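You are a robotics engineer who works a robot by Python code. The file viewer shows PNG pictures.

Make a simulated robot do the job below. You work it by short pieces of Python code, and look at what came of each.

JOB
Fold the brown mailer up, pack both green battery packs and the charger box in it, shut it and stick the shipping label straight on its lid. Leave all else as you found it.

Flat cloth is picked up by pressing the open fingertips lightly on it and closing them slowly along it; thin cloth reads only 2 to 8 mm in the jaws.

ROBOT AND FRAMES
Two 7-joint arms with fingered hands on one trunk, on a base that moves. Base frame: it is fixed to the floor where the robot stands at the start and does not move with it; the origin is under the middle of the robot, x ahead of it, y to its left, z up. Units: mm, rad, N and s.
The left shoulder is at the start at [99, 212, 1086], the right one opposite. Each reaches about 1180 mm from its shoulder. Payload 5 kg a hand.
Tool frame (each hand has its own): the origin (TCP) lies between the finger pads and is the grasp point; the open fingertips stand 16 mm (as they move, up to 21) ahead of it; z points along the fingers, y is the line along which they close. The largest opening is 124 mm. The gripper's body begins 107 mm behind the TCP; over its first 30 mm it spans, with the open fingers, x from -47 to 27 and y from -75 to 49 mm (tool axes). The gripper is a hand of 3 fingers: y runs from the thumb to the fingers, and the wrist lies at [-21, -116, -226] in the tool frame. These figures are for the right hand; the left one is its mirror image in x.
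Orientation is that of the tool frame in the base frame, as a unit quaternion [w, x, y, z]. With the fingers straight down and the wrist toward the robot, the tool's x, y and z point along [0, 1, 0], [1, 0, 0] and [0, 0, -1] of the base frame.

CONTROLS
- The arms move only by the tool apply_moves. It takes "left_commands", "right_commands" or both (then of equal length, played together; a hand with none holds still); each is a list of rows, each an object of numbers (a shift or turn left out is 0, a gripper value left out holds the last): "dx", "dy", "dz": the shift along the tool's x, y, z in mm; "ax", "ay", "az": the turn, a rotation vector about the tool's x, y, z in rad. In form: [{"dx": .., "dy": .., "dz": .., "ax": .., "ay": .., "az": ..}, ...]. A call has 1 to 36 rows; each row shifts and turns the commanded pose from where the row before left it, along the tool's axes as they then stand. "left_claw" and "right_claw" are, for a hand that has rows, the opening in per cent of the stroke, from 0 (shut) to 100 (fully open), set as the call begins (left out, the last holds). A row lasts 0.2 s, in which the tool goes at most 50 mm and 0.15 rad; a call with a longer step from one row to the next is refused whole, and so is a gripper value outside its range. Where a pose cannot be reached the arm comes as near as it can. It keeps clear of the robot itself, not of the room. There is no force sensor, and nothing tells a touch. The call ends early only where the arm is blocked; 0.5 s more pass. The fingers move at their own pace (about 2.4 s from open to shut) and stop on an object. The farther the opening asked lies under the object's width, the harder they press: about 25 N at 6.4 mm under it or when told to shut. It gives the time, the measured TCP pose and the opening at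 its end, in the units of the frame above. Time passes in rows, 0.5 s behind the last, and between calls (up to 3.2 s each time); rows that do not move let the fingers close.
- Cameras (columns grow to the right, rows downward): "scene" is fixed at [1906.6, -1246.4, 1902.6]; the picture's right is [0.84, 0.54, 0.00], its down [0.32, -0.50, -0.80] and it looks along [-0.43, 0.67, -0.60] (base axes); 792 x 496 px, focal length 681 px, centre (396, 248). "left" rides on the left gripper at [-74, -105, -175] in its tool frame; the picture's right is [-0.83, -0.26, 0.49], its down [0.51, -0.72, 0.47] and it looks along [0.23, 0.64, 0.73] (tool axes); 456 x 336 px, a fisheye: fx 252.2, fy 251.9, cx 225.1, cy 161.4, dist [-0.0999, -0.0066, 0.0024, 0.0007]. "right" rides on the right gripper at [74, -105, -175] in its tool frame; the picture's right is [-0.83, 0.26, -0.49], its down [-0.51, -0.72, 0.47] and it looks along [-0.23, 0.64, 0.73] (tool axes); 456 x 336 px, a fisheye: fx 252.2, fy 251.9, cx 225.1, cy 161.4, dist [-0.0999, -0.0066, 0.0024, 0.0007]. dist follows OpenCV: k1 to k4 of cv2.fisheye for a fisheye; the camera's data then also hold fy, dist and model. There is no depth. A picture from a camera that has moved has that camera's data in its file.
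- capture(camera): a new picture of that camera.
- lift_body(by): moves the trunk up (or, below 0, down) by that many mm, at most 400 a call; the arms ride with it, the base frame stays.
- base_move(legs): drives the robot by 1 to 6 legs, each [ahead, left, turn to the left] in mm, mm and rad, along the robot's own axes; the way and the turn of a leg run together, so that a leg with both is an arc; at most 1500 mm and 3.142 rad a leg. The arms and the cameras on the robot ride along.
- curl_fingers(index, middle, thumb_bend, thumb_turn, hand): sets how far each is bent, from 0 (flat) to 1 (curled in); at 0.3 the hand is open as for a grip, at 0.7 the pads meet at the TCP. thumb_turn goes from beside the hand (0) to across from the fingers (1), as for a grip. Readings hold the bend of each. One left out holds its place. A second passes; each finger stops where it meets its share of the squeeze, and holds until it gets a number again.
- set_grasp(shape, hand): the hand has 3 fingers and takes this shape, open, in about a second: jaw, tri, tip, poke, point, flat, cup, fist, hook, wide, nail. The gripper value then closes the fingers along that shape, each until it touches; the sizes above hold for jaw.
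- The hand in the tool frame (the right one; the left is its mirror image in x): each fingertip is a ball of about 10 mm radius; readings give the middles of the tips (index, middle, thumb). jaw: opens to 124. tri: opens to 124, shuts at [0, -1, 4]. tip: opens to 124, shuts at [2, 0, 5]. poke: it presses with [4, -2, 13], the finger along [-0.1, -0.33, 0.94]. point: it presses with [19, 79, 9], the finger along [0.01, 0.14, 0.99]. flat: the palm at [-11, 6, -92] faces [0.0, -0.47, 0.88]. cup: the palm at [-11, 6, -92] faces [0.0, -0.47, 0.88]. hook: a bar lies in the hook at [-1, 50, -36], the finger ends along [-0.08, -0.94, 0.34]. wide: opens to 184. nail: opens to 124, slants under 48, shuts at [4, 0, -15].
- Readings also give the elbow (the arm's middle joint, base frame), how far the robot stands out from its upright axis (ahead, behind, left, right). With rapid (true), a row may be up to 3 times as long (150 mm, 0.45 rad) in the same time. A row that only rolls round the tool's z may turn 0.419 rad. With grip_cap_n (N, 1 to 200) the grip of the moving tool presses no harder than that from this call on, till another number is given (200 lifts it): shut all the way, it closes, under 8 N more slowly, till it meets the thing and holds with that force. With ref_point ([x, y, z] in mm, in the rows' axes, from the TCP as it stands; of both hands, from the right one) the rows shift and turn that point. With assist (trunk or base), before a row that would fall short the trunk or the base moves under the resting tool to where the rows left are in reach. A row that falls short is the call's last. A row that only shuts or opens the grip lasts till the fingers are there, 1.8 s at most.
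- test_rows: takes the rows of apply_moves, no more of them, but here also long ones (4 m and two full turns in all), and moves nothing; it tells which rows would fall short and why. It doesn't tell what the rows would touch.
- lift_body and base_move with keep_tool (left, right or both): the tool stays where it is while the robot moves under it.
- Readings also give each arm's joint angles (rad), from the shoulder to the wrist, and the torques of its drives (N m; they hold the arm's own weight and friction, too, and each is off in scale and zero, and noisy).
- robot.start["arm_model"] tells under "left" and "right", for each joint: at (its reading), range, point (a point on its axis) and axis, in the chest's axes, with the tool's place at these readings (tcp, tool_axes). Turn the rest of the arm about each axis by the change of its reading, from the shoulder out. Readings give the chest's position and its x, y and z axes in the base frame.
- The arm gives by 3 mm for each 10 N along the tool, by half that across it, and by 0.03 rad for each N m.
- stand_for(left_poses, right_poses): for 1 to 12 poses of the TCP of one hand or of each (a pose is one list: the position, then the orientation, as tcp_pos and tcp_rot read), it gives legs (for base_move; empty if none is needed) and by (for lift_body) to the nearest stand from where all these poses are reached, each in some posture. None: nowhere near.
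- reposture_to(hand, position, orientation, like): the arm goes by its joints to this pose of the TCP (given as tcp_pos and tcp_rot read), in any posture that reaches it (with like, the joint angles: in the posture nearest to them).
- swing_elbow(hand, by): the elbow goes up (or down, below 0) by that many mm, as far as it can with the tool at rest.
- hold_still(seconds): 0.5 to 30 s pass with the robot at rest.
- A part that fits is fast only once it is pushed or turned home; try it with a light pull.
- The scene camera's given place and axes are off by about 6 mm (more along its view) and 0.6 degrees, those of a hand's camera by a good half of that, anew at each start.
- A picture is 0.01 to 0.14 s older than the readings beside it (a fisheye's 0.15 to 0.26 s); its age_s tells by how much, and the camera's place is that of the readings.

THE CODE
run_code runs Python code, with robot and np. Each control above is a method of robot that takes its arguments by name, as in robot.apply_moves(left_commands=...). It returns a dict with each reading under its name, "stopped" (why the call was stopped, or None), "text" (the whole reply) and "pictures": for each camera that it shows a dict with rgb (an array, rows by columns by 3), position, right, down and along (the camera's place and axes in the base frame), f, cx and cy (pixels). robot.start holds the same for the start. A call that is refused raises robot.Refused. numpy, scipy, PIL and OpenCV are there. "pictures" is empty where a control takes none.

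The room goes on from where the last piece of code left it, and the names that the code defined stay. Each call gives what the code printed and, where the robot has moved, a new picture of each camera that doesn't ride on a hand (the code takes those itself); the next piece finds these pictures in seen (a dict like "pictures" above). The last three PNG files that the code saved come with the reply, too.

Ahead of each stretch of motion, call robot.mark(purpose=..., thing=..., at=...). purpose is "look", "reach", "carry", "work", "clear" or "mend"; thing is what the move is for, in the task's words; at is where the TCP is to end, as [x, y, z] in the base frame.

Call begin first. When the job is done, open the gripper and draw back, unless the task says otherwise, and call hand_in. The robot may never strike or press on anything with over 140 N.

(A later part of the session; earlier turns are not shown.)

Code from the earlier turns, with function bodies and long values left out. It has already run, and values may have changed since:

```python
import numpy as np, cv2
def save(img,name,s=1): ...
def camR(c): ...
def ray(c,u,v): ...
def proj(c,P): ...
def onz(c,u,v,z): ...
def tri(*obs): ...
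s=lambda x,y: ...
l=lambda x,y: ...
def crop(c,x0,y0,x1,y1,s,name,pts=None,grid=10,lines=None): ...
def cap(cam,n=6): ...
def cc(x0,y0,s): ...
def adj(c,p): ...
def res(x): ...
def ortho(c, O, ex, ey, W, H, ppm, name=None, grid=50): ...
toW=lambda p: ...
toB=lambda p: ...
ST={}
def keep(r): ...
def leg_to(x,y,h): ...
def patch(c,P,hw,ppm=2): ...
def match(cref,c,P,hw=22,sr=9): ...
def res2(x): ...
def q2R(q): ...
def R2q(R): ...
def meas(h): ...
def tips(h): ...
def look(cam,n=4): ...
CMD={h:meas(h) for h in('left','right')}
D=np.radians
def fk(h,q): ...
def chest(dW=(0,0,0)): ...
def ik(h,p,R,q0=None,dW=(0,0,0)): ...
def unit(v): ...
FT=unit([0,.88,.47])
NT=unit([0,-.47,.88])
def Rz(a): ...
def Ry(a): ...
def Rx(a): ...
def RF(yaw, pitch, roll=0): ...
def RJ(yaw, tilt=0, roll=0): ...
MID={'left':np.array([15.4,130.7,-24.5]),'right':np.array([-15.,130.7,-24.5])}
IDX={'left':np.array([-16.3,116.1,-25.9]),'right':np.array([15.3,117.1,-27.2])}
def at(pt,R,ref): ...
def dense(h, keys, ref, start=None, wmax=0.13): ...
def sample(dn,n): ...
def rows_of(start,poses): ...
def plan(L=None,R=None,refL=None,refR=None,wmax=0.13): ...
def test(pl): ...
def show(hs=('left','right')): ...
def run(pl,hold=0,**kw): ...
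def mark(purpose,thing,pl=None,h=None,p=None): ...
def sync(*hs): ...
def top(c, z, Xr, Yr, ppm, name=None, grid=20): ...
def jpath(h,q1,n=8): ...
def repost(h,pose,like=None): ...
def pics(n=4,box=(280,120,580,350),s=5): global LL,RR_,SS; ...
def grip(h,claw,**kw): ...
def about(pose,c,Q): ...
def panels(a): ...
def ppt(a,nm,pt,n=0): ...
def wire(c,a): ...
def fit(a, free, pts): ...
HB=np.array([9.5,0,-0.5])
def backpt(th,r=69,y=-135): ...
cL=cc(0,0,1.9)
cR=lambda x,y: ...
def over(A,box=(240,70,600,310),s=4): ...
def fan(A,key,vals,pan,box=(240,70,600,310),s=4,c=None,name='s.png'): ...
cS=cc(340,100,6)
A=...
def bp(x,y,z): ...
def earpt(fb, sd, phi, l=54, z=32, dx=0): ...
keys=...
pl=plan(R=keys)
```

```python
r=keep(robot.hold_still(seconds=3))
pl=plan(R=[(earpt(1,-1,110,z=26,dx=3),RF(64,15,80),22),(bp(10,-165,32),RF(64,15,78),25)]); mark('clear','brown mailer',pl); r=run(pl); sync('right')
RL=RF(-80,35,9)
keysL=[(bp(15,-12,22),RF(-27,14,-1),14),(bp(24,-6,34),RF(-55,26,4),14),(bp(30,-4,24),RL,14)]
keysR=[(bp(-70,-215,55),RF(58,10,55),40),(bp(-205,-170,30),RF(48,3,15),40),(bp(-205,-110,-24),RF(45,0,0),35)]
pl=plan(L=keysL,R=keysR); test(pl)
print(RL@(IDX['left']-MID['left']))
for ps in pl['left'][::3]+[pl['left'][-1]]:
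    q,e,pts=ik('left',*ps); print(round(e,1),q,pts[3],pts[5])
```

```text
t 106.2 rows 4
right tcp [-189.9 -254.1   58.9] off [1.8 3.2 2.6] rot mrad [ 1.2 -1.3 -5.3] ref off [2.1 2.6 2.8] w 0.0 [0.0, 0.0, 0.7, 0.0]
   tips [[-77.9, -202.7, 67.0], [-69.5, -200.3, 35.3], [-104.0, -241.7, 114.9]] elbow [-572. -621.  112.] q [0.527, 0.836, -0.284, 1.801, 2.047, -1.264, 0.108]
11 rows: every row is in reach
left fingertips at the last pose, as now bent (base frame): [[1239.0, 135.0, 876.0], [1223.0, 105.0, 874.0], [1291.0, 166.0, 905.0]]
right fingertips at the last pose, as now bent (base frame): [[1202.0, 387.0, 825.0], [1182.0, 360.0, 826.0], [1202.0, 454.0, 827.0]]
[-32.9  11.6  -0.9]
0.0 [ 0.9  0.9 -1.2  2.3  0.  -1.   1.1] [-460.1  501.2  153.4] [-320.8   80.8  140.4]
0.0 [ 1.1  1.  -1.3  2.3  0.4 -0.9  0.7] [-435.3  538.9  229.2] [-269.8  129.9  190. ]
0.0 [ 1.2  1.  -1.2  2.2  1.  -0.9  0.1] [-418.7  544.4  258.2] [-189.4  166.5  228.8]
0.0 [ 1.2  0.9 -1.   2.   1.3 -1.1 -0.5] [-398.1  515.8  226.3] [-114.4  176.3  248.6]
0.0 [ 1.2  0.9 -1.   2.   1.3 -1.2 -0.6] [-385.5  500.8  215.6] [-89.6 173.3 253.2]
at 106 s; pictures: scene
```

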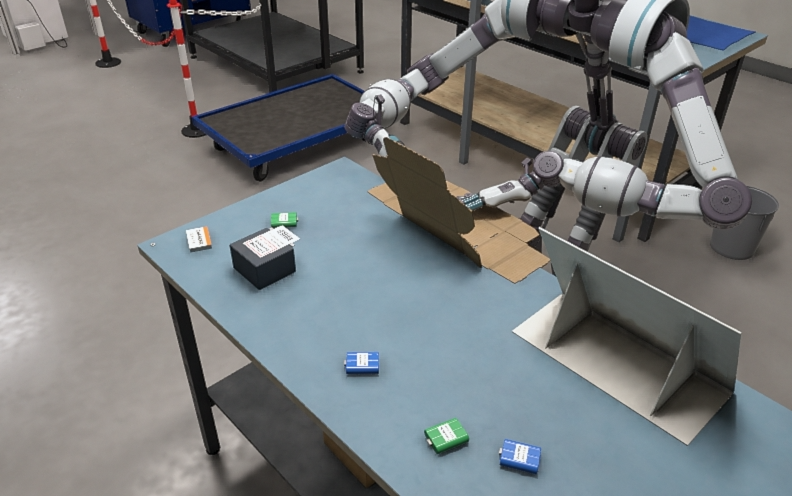

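```python
pics(); A.update(B=74,BR=85); over(A)
```

```text
at 106 s; pictures: s.png, l.png
```

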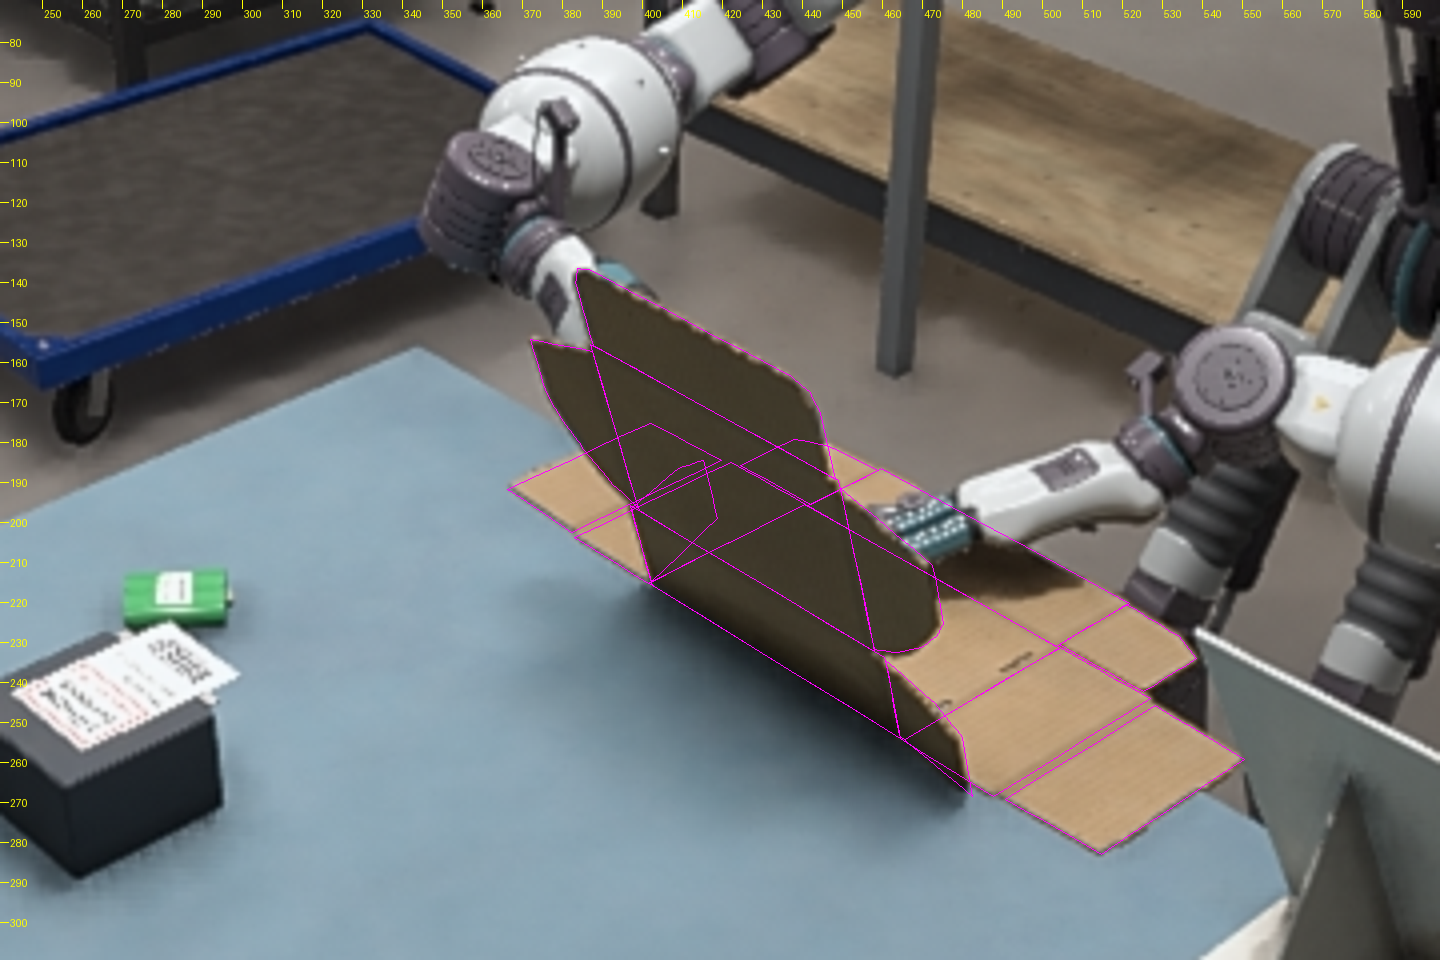

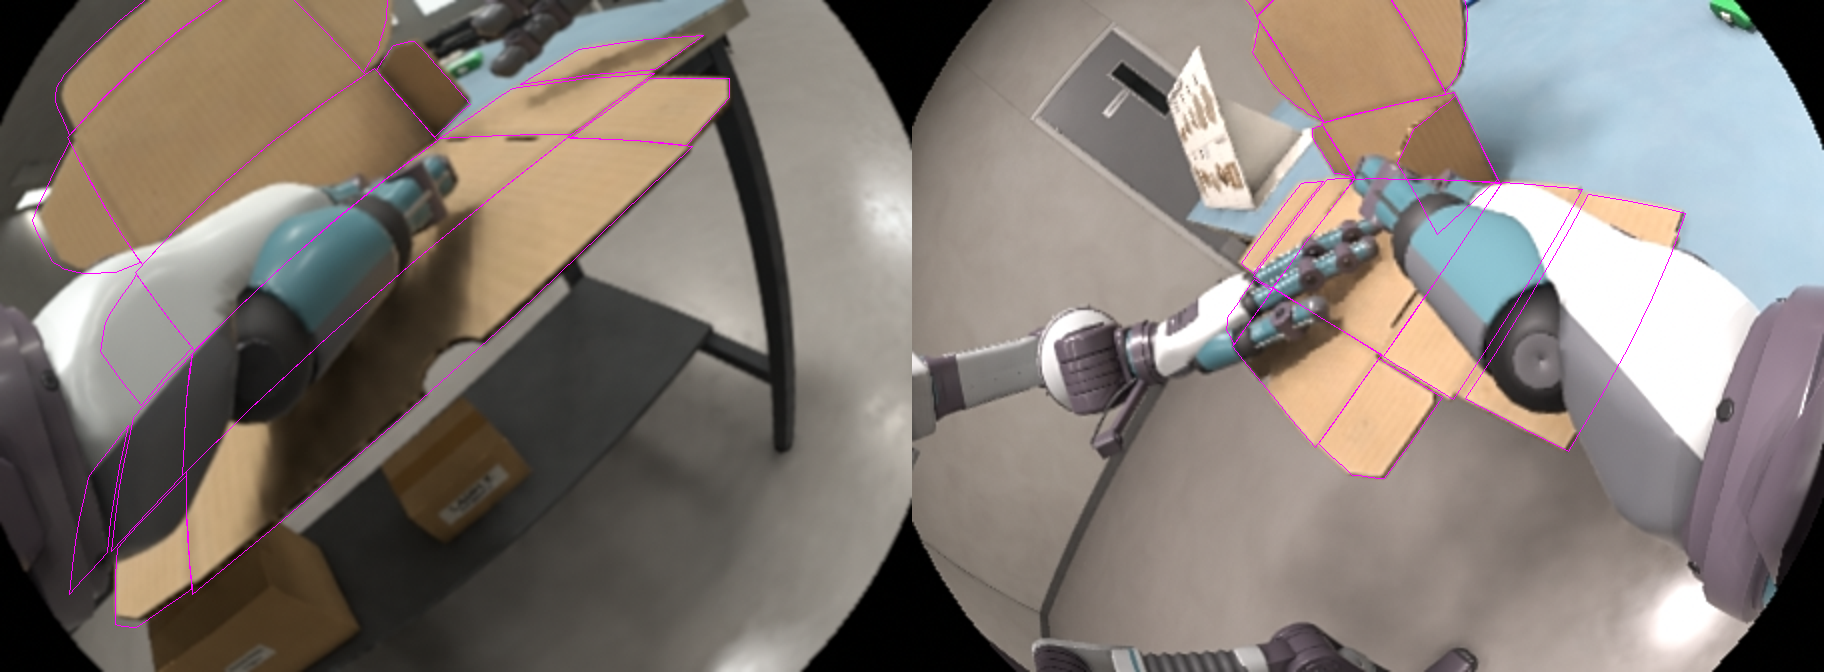

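```python
mark('reach','brown mailer',pl,'right'); r=run(pl)
pl=plan(L=[(bp(30,-4,-2),None,9)],R=[(bp(-139,-52,-20),RF(45,0,0),28)]); test(pl); r=run(pl)
pics(); over(A)
```

```text
t 109.5 rows 11
left tcp [-74.7  88.2  14.7] off [-1.7  0.3  0.5] rot mrad [-6.5 -0.6  5.7] ref off [-0.9  0.5  1.3] w 0.0 [0.0, 0.0, 0.32, 0.0]
   tips [[-81.7, -35.4, 27.6], [-49.1, -43.0, 24.4], [-124.6, 8.0, 56.9]] elbow [-355.  527.  321.] q [1.552, 0.983, -1.452, 1.965, 1.431, -0.927, -0.574]
right tcp [-371.2 -206.4 -105.6] off [-2.1 -0.   1.6] rot mrad [ 6.1  8.6 -1.5] ref off [-1.3 -0.7  1.2] w 0.0 [0.0, 0.0, 0.7, 0.0]
   tips [[-317.5, -132.0, -23.0], [-286.5, -143.4, -23.0], [-381.9, -146.2, -21.3]] elbow [-922. -490.  115.] q [-0.393, 0.499, 0.002, 2.327, 1.223, -0.567, -0.998]
4 rows: every row is in reach
left fingertips at the last pose, as now bent (base frame): [[1239.0, 134.0, 850.0], [1223.0, 105.0, 847.0], [1291.0, 166.0, 879.0]]
right fingertips at the last pose, as now bent (base frame): [[1240.0, 308.0, 830.0], [1220.0, 281.0, 830.0], [1241.0, 374.0, 831.0]]
t 111.5 rows 4
left tcp [-76.3  88.2  -8. ] off [-3.2  0.4  3.8] rot mrad [-47.3 -13.3   4. ] ref off [-2.9  1.1 10.3] w 0.0 [0.0, 0.0, 0.32, 0.0]
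   tips [[-83.7, -34.8, 9.8], [-49.8, -44.5, 9.0], [-126.8, 9.9, 36.8]] elbow [-363.  530.  310.] q [1.52, 0.991, -1.466, 1.943, 1.443, -0.852, -0.618]
right tcp [-301.5 -148.5 -104.3] off [ 0.3  1.4 -1.1] rot mrad [ 6.1  8.6 -1.5] ref off [ 1.1  0.8 -1.5] w 0.0 [0.0, 0.0, 0.7, 0.0]
   tips [[-247.7, -74.2, -21.7], [-216.8, -85.5, -21.7], [-312.1, -88.4, -20.0]] elbow [-859. -428.   39.] q [-0.173, 0.36, -0.105, 2.285, 0.967, -0.712, -0.808]
at 112 s; pictures: scene, s.png, l.png
```

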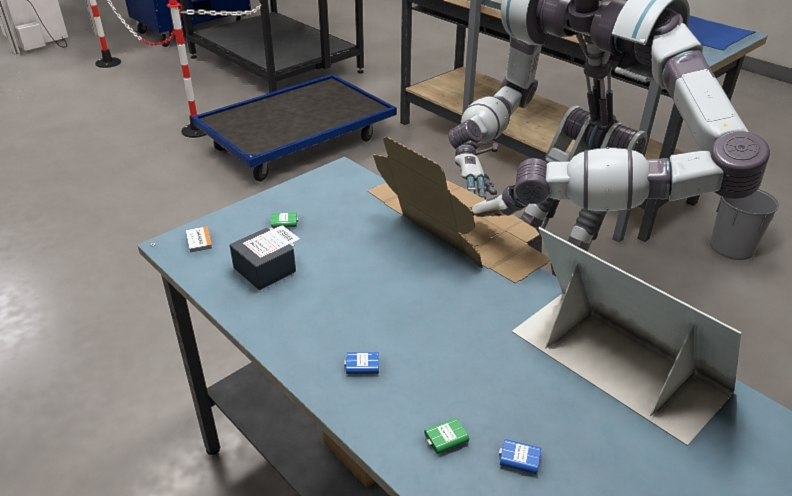

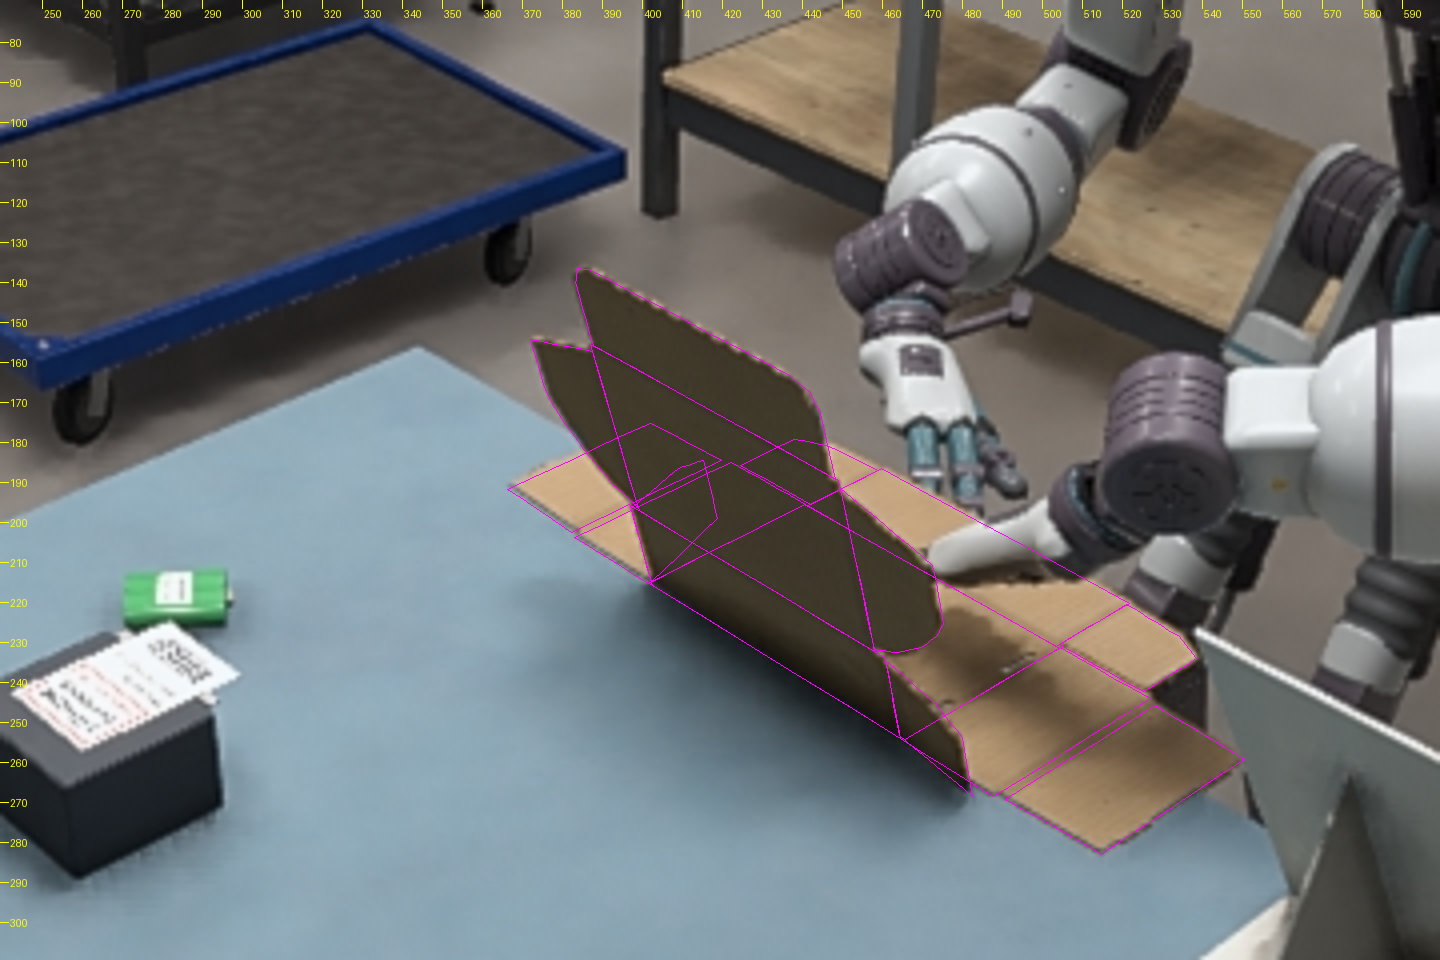

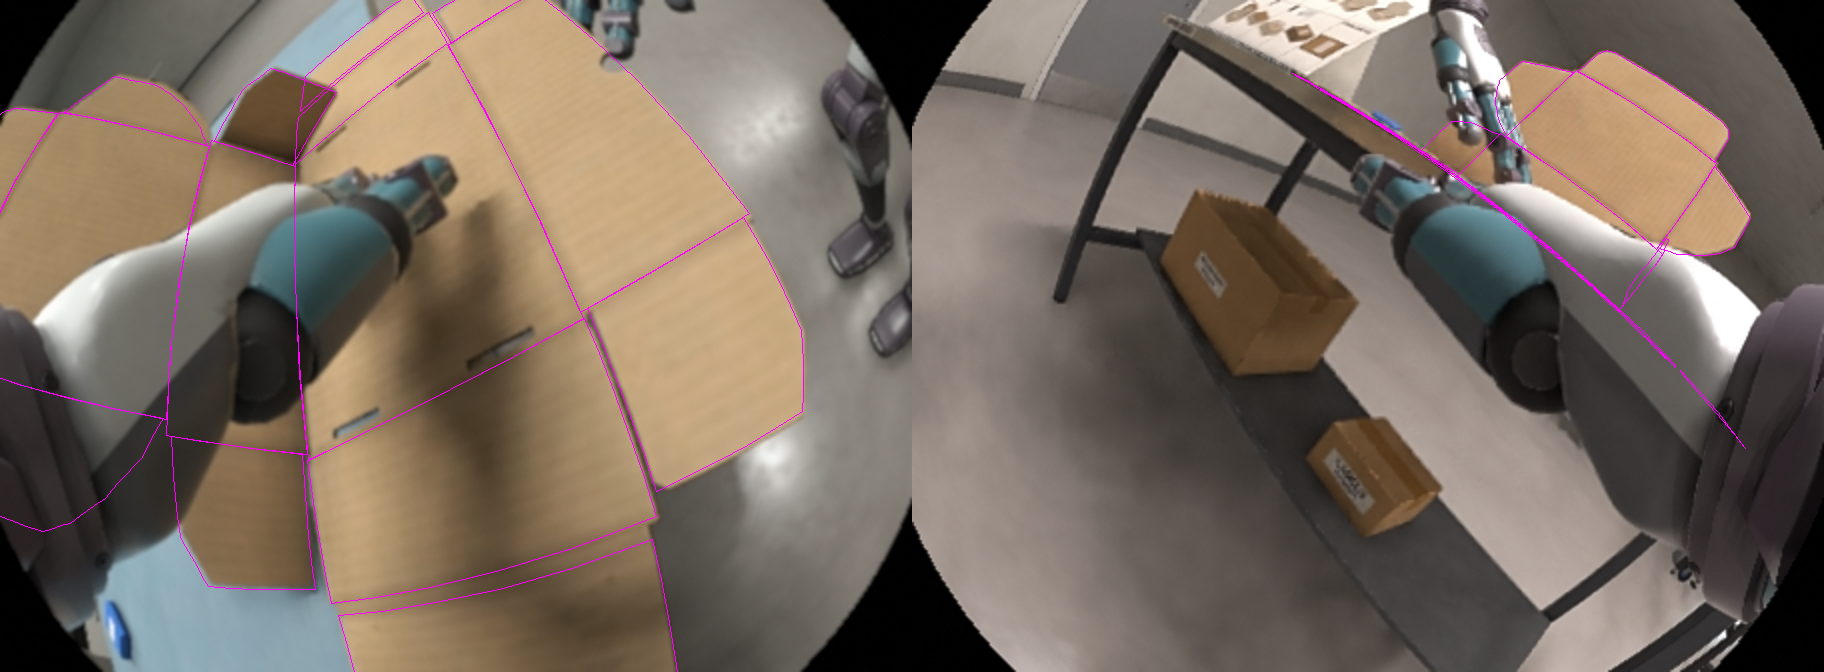

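```python
def hpts(h):  # rough spheres of the flat hand: (side toward thumb, along, toward palm, radius)
    S=[(0,0,0,10),(0,-50,0,12),(0,-104,0,14),(32,-13,5,10),(30,-60,3,12),(28,-104,0,14),(72,-70,1,11),(66,-100,2,15),(56,-130,5,16),(42,-165,8,20),(28,-195,8,18),(-5,-130,-8,18),(25,-130,-8,18),(-5,-200,-30,22),(15,-200,-30,22),(-6,-255,-35,38),(-6,-312,-61,58),(89,-278,-22,18)]
    sx=-1 if h=='left' else 1
    return np.array([MID[h]+np.array([sx*s_,0,0])+f*FT+n*NT for s_,f,n,r_ in S]),np.array([v[3] for v in S],float)
def tob(P): return (np.array(P)-[A['x'],A['y'],0])@Rz(A['yaw'])
def clear(h,pose,a,names=None,H=None):
    P,rad=H or hpts(h); P=pose[0]+P@pose[1].T; out={}
    for nm,(T,poly) in panels(a).items():
        if names and nm not in names: continue
        Q=(P-T[:3,3])@T[:3,:3]; ct=np.array(poly,np.float32)
        d2=np.array([max(0,-cv2.pointPolygonTest(ct,(float(q[0]),float(q[1])),True)) for q in Q]); d=np.hypot(d2,Q[:,2])-rad-1.2
        out[nm]=(round(float(d.min())),int(d.argmin()))
    return out
for ro in (9,-25,-42):
  for F in (100,140):
    print(ro,F,clear('left',at(bp(30,-4,9),RF(-80,35,ro),MID['left']),dict(A,F=F),['F','FL','B','BL','DL','lid']))
```

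```text
9 100 {'F': (-1, 7), 'B': (36, 0), 'FL': (9, 8), 'BL': (69, 11), 'lid': (67, 11), 'DL': (68, 11)}
9 140 {'F': (1, 5), 'B': (36, 0), 'FL': (24, 8), 'BL': (69, 11), 'lid': (67, 11), 'DL': (68, 11)}
-25 100 {'F': (8, 7), 'B': (36, 0), 'FL': (27, 9), 'BL': (64, 11), 'lid': (62, 11), 'DL': (63, 11)}
-25 140 {'F': (-2, 4), 'B': (36, 0), 'FL': (39, 11), 'BL': (64, 11), 'lid': (62, 11), 'DL': (63, 11)}
-42 100 {'F': (24, 6), 'B': (36, 0), 'FL': (39, 9), 'BL': (62, 11), 'lid': (61, 11), 'DL': (62, 11)}
-42 140 {'F': (5, 4), 'B': (36, 0), 'FL': (37, 11), 'BL': (62, 11), 'lid': (61, 11), 'DL': (62, 11)}
at 112 s; pictures: none, as the robot has not moved
```

```python
def frontpt(th,r=60,y=-50): t=D(th); return bp(-76.5-r*np.cos(t)-11.5*np.sin(t),y,-0.5+r*np.sin(t)-11.5*np.cos(t))
def cat(*pls):
    out={}; last={h:CMD[h] for h in CMD}; hs=set(h for p in pls for h in p)
    for p in pls:
        n=len(next(iter(p.values())))
        for h in hs: out.setdefault(h,[]).extend(p.get(h,[last[h]]*n)); last[h]=out[h][-1]
    return out
def chain(*segs):
    keep0=dict(CMD); pls=[]
    for sg in segs:
        p=plan(**sg); pls.append(p)
        for h in p: CMD[h]=p[h][-1]
    CMD.update(keep0); return cat(*pls)
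pl=chain(dict(R=[(frontpt(th),RF(45,p,0),13) for th,p in[(15,0),(38,2),(60,5)]]),
         dict(R=[(frontpt(th,62),RF(45,p,0),13) for th,p in[(78,10),(95,15)]],L=[(bp(37,-4,-2),RF(-85,35,-44),8)]),
         dict(R=[(frontpt(th,64),RF(45,p,0),13) for th,p in[(115,20),(130,23),(144,25)]]))
test(pl); mark('work','brown mailer',pl,'right'); r=run(pl)
pics(); A.update(F=138); over(A)
```

```text
18 rows: every row is in reach
left fingertips at the last pose, as now bent (base frame): [[1223.0, 121.0, 872.0], [1219.0, 96.0, 847.0], [1260.0, 140.0, 925.0]]
right fingertips at the last pose, as now bent (base frame): [[1213.0, 203.0, 901.0], [1193.0, 176.0, 895.0], [1217.0, 264.0, 926.0]]
t 115.6 rows 18
right tcp [-216.7 -168.9   15. ] off [-4.5 -0.4  0.1] rot mrad [ 2.7  1.7 13.2] ref off [-5.5  0.8  0.2] w 0.0 [0.0, 0.0, 0.7, 0.0]
   tips [[-146.3, -74.4, 51.8], [-113.5, -88.4, 51.4], [-206.4, -85.5, 76.5]] elbow [-620. -429.  -18.] q [0.374, 0.353, -0.188, 2.388, 0.648, -1.571, -0.25]
left tcp [-112.4   63.1   29.7] off [ 6.7 -0.2 12.4] rot mrad [-98.1 -80.4  39.3] ref off [11.8  1.9 29.3] w 119.0 [0.0, 0.0, 0.32, 0.0]
   tips [[-53.0, -44.0, 52.4], [-30.3, -45.5, 32.6], [-86.2, -9.6, 98.3]] elbow [-345.  510.  297.] q [1.492, 0.932, -1.396, 1.738, 1.977, -1.049, -0.29]
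at 116 s; pictures: scene, s.png, l.png
```

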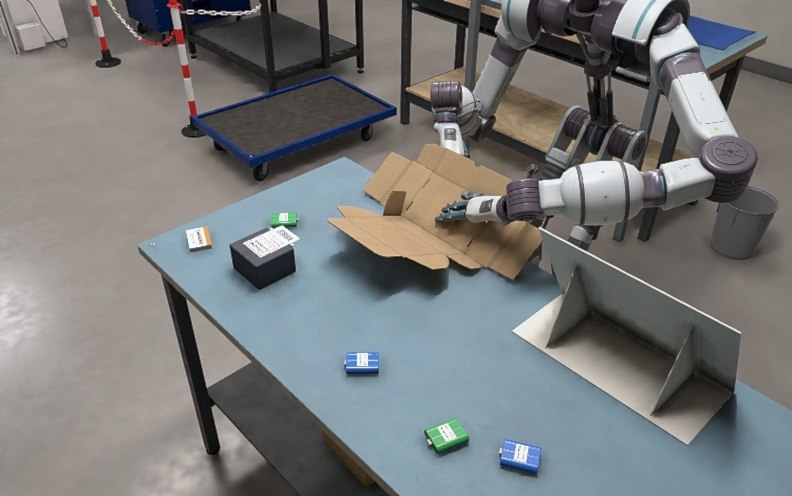

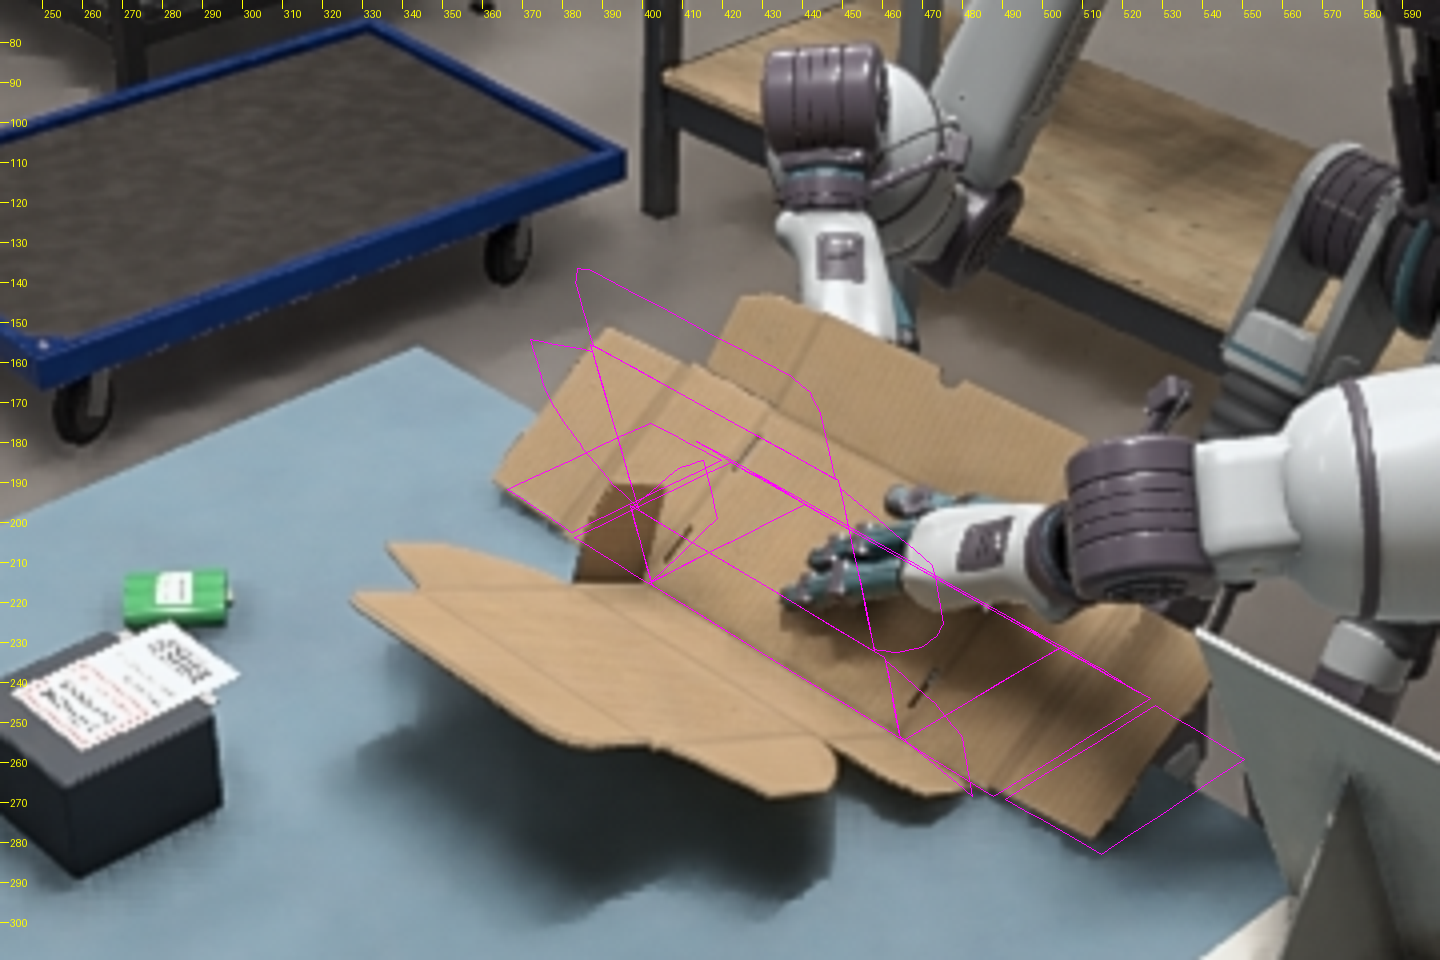

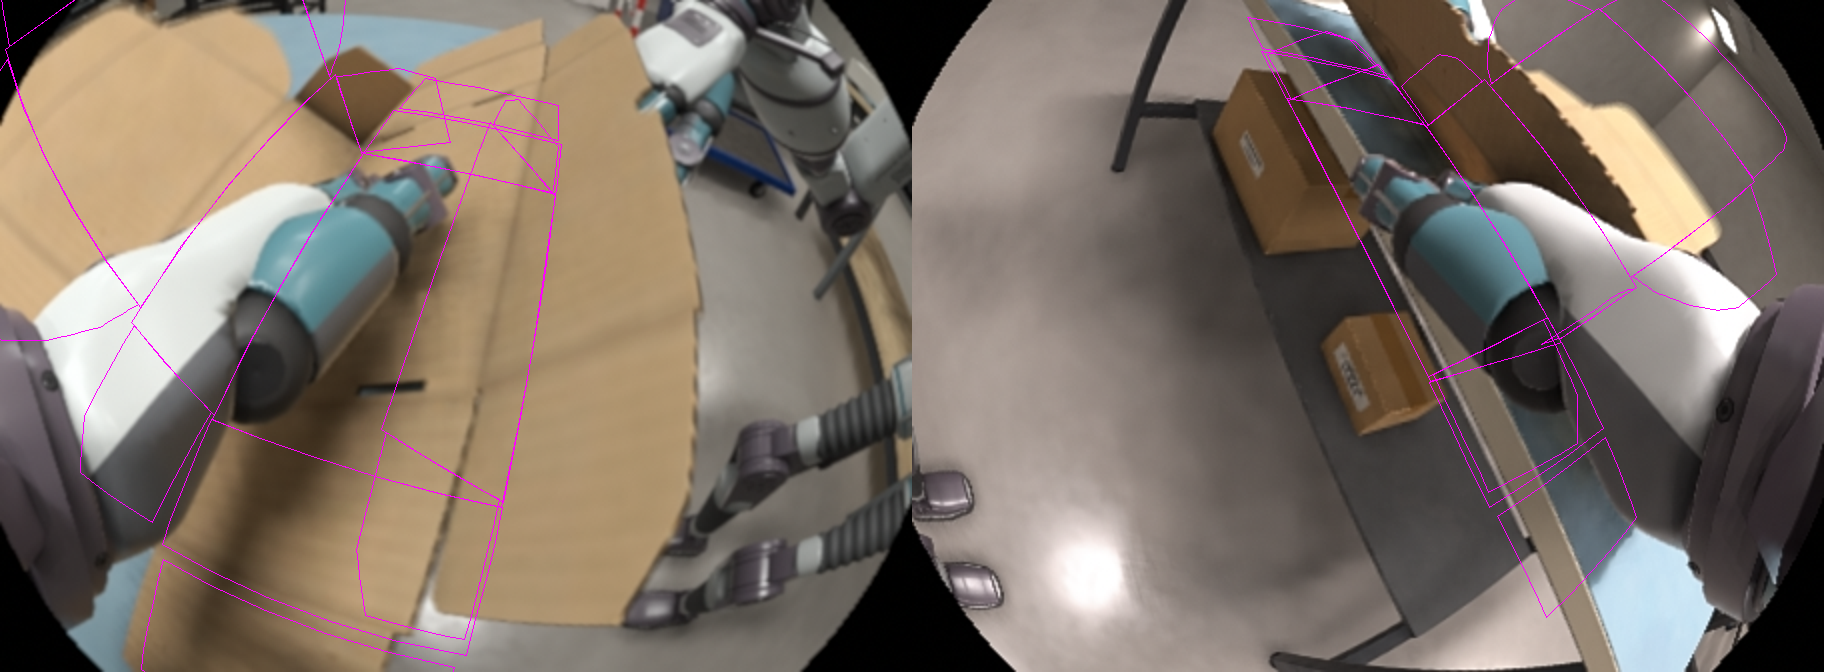

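```python
cS=cc(240,70,4); c2=cc(0,0,2)
T_=fit(dict(A,tilt=-30,z=40,x=-65,F=20,B=55),['x','y','z','yaw','tilt','F','B'],[(SS,cS(748,452),'base',(-40,-114)),(SS,cS(677,544),'base',(40,-114)),(SS,cS(923,688),'base',(40,114)),(SS,cS(609,327),'IR',(74,-70.5)),(SS,cS(492,478),'IR',(74,70.5)),(SS,cS(1093,839),'IL',(74,-70.5)),(SS,cS(825,314),'F',(76,117)),(SS,cS(950,387),'F',(67,0)),(SS,cS(387,544),'DR',(69,119)),(SS,cS(768,797),'DL',(69,-119)),(SS,cS(572,584),'B',(76,-115)),(LL,c2(391,387),'base',(-40,114)),(LL,c2(493,98),'base',(-40,-114))])
over(T_); print(clear('right',meas('right'),T_,['base','F','FR','OR'])); print(clear('left',meas('left'),T_,['base','F','OL']))
print(ST['left_joint torques'],ST['right_joint torques'])
```

```text
{'x': -63.7, 'y': -46.5, 'z': 44.2, 'yaw': -0.6, 'tilt': -34.9, 'F': 15.3, 'B': 59.3} px 1.4
{'base': (15, 1), 'F': (15, 1), 'FR': (17, 11), 'OR': (39, 2)}
{'base': (-5, 0), 'F': (25, 7), 'OL': (30, 9)}
[18.66, 9.46, 1.3, 5.68, -3.32, -4.05, 0.34] [19.61, 4.72, 5.7, 13.47, 0.29, 3.57, 0.53]
at 116 s; pictures: s.png, l.png
```

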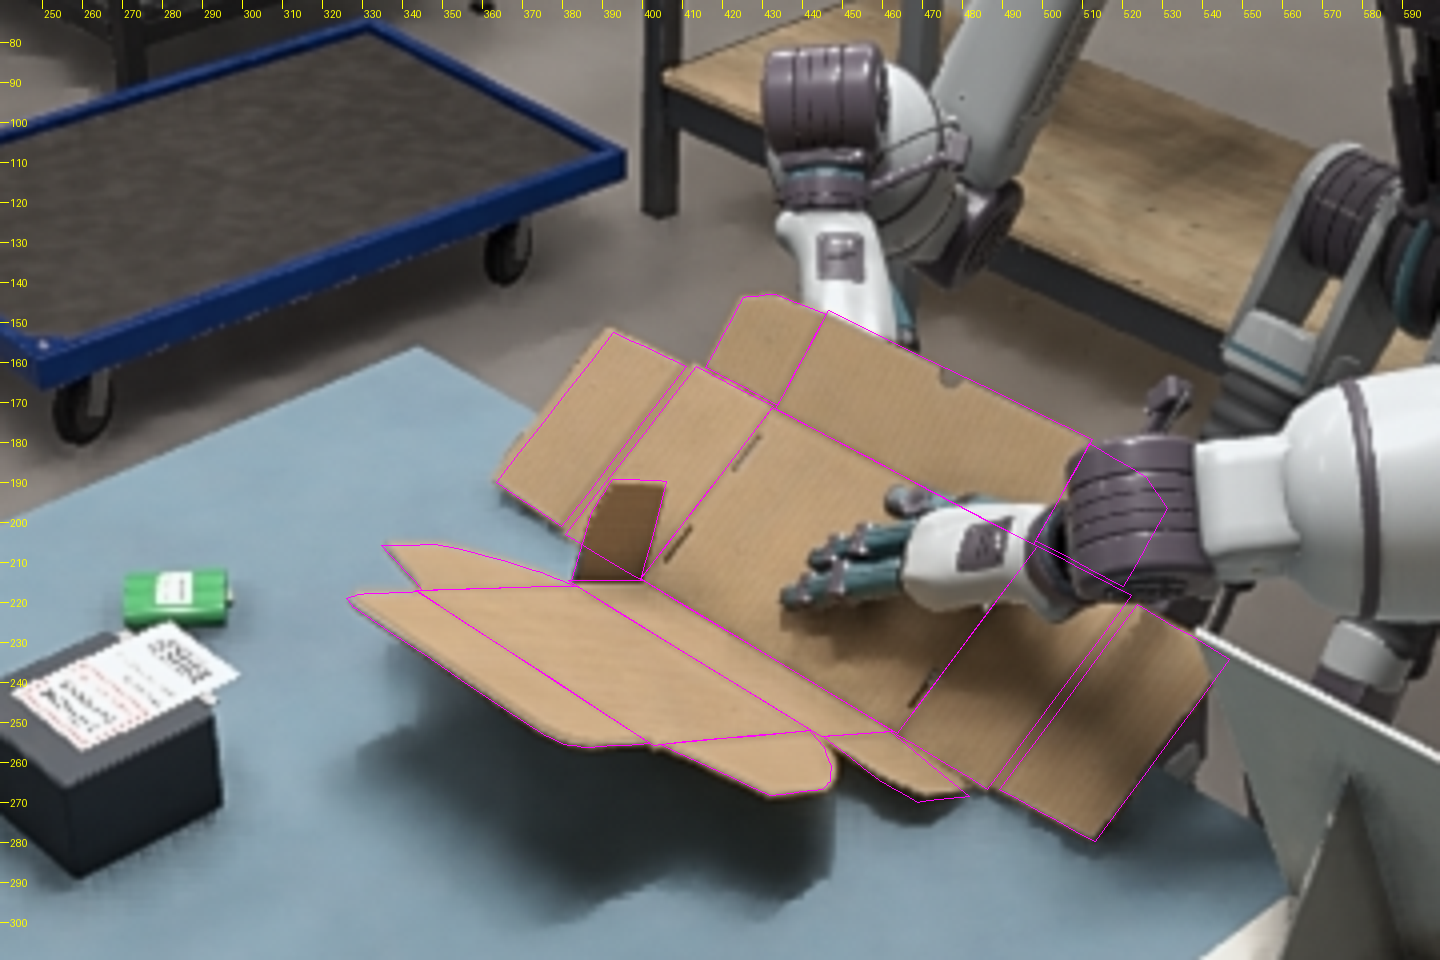

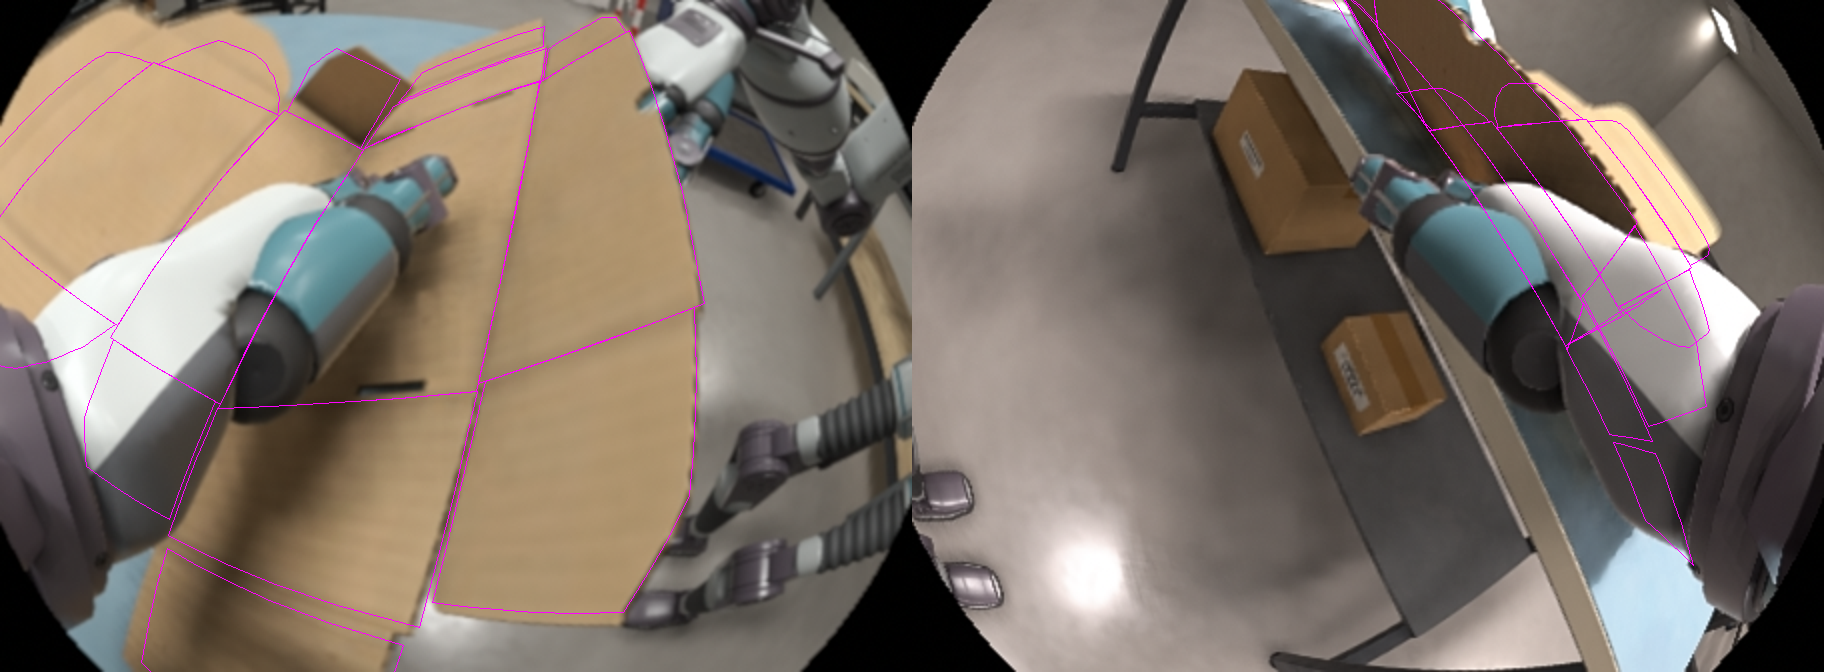

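```python
LL=look('left',6);RR_=look('right',6);SS=look('scene',6)
P,rad=hpts('right'); p,R=meas('right'); Pw=p+P@R.T
crop(LL,280,0,456,130,7,'l.png',pts=proj(LL,toB(Pw)),lines=wire(LL,T_))
crop(RR_,170,0,456,230,5,'r.png',lines=[proj(RR_,toB([(-99+0.011*y,y,-2) for y in range(-500,500,20)]))]+wire(RR_,T_)[:2])
crop(SS,340,60,560,290,6,'s.png',pts=proj(SS,toB(Pw)))
```

```text
at 116 s; pictures: l.png, r.png, s.png
```

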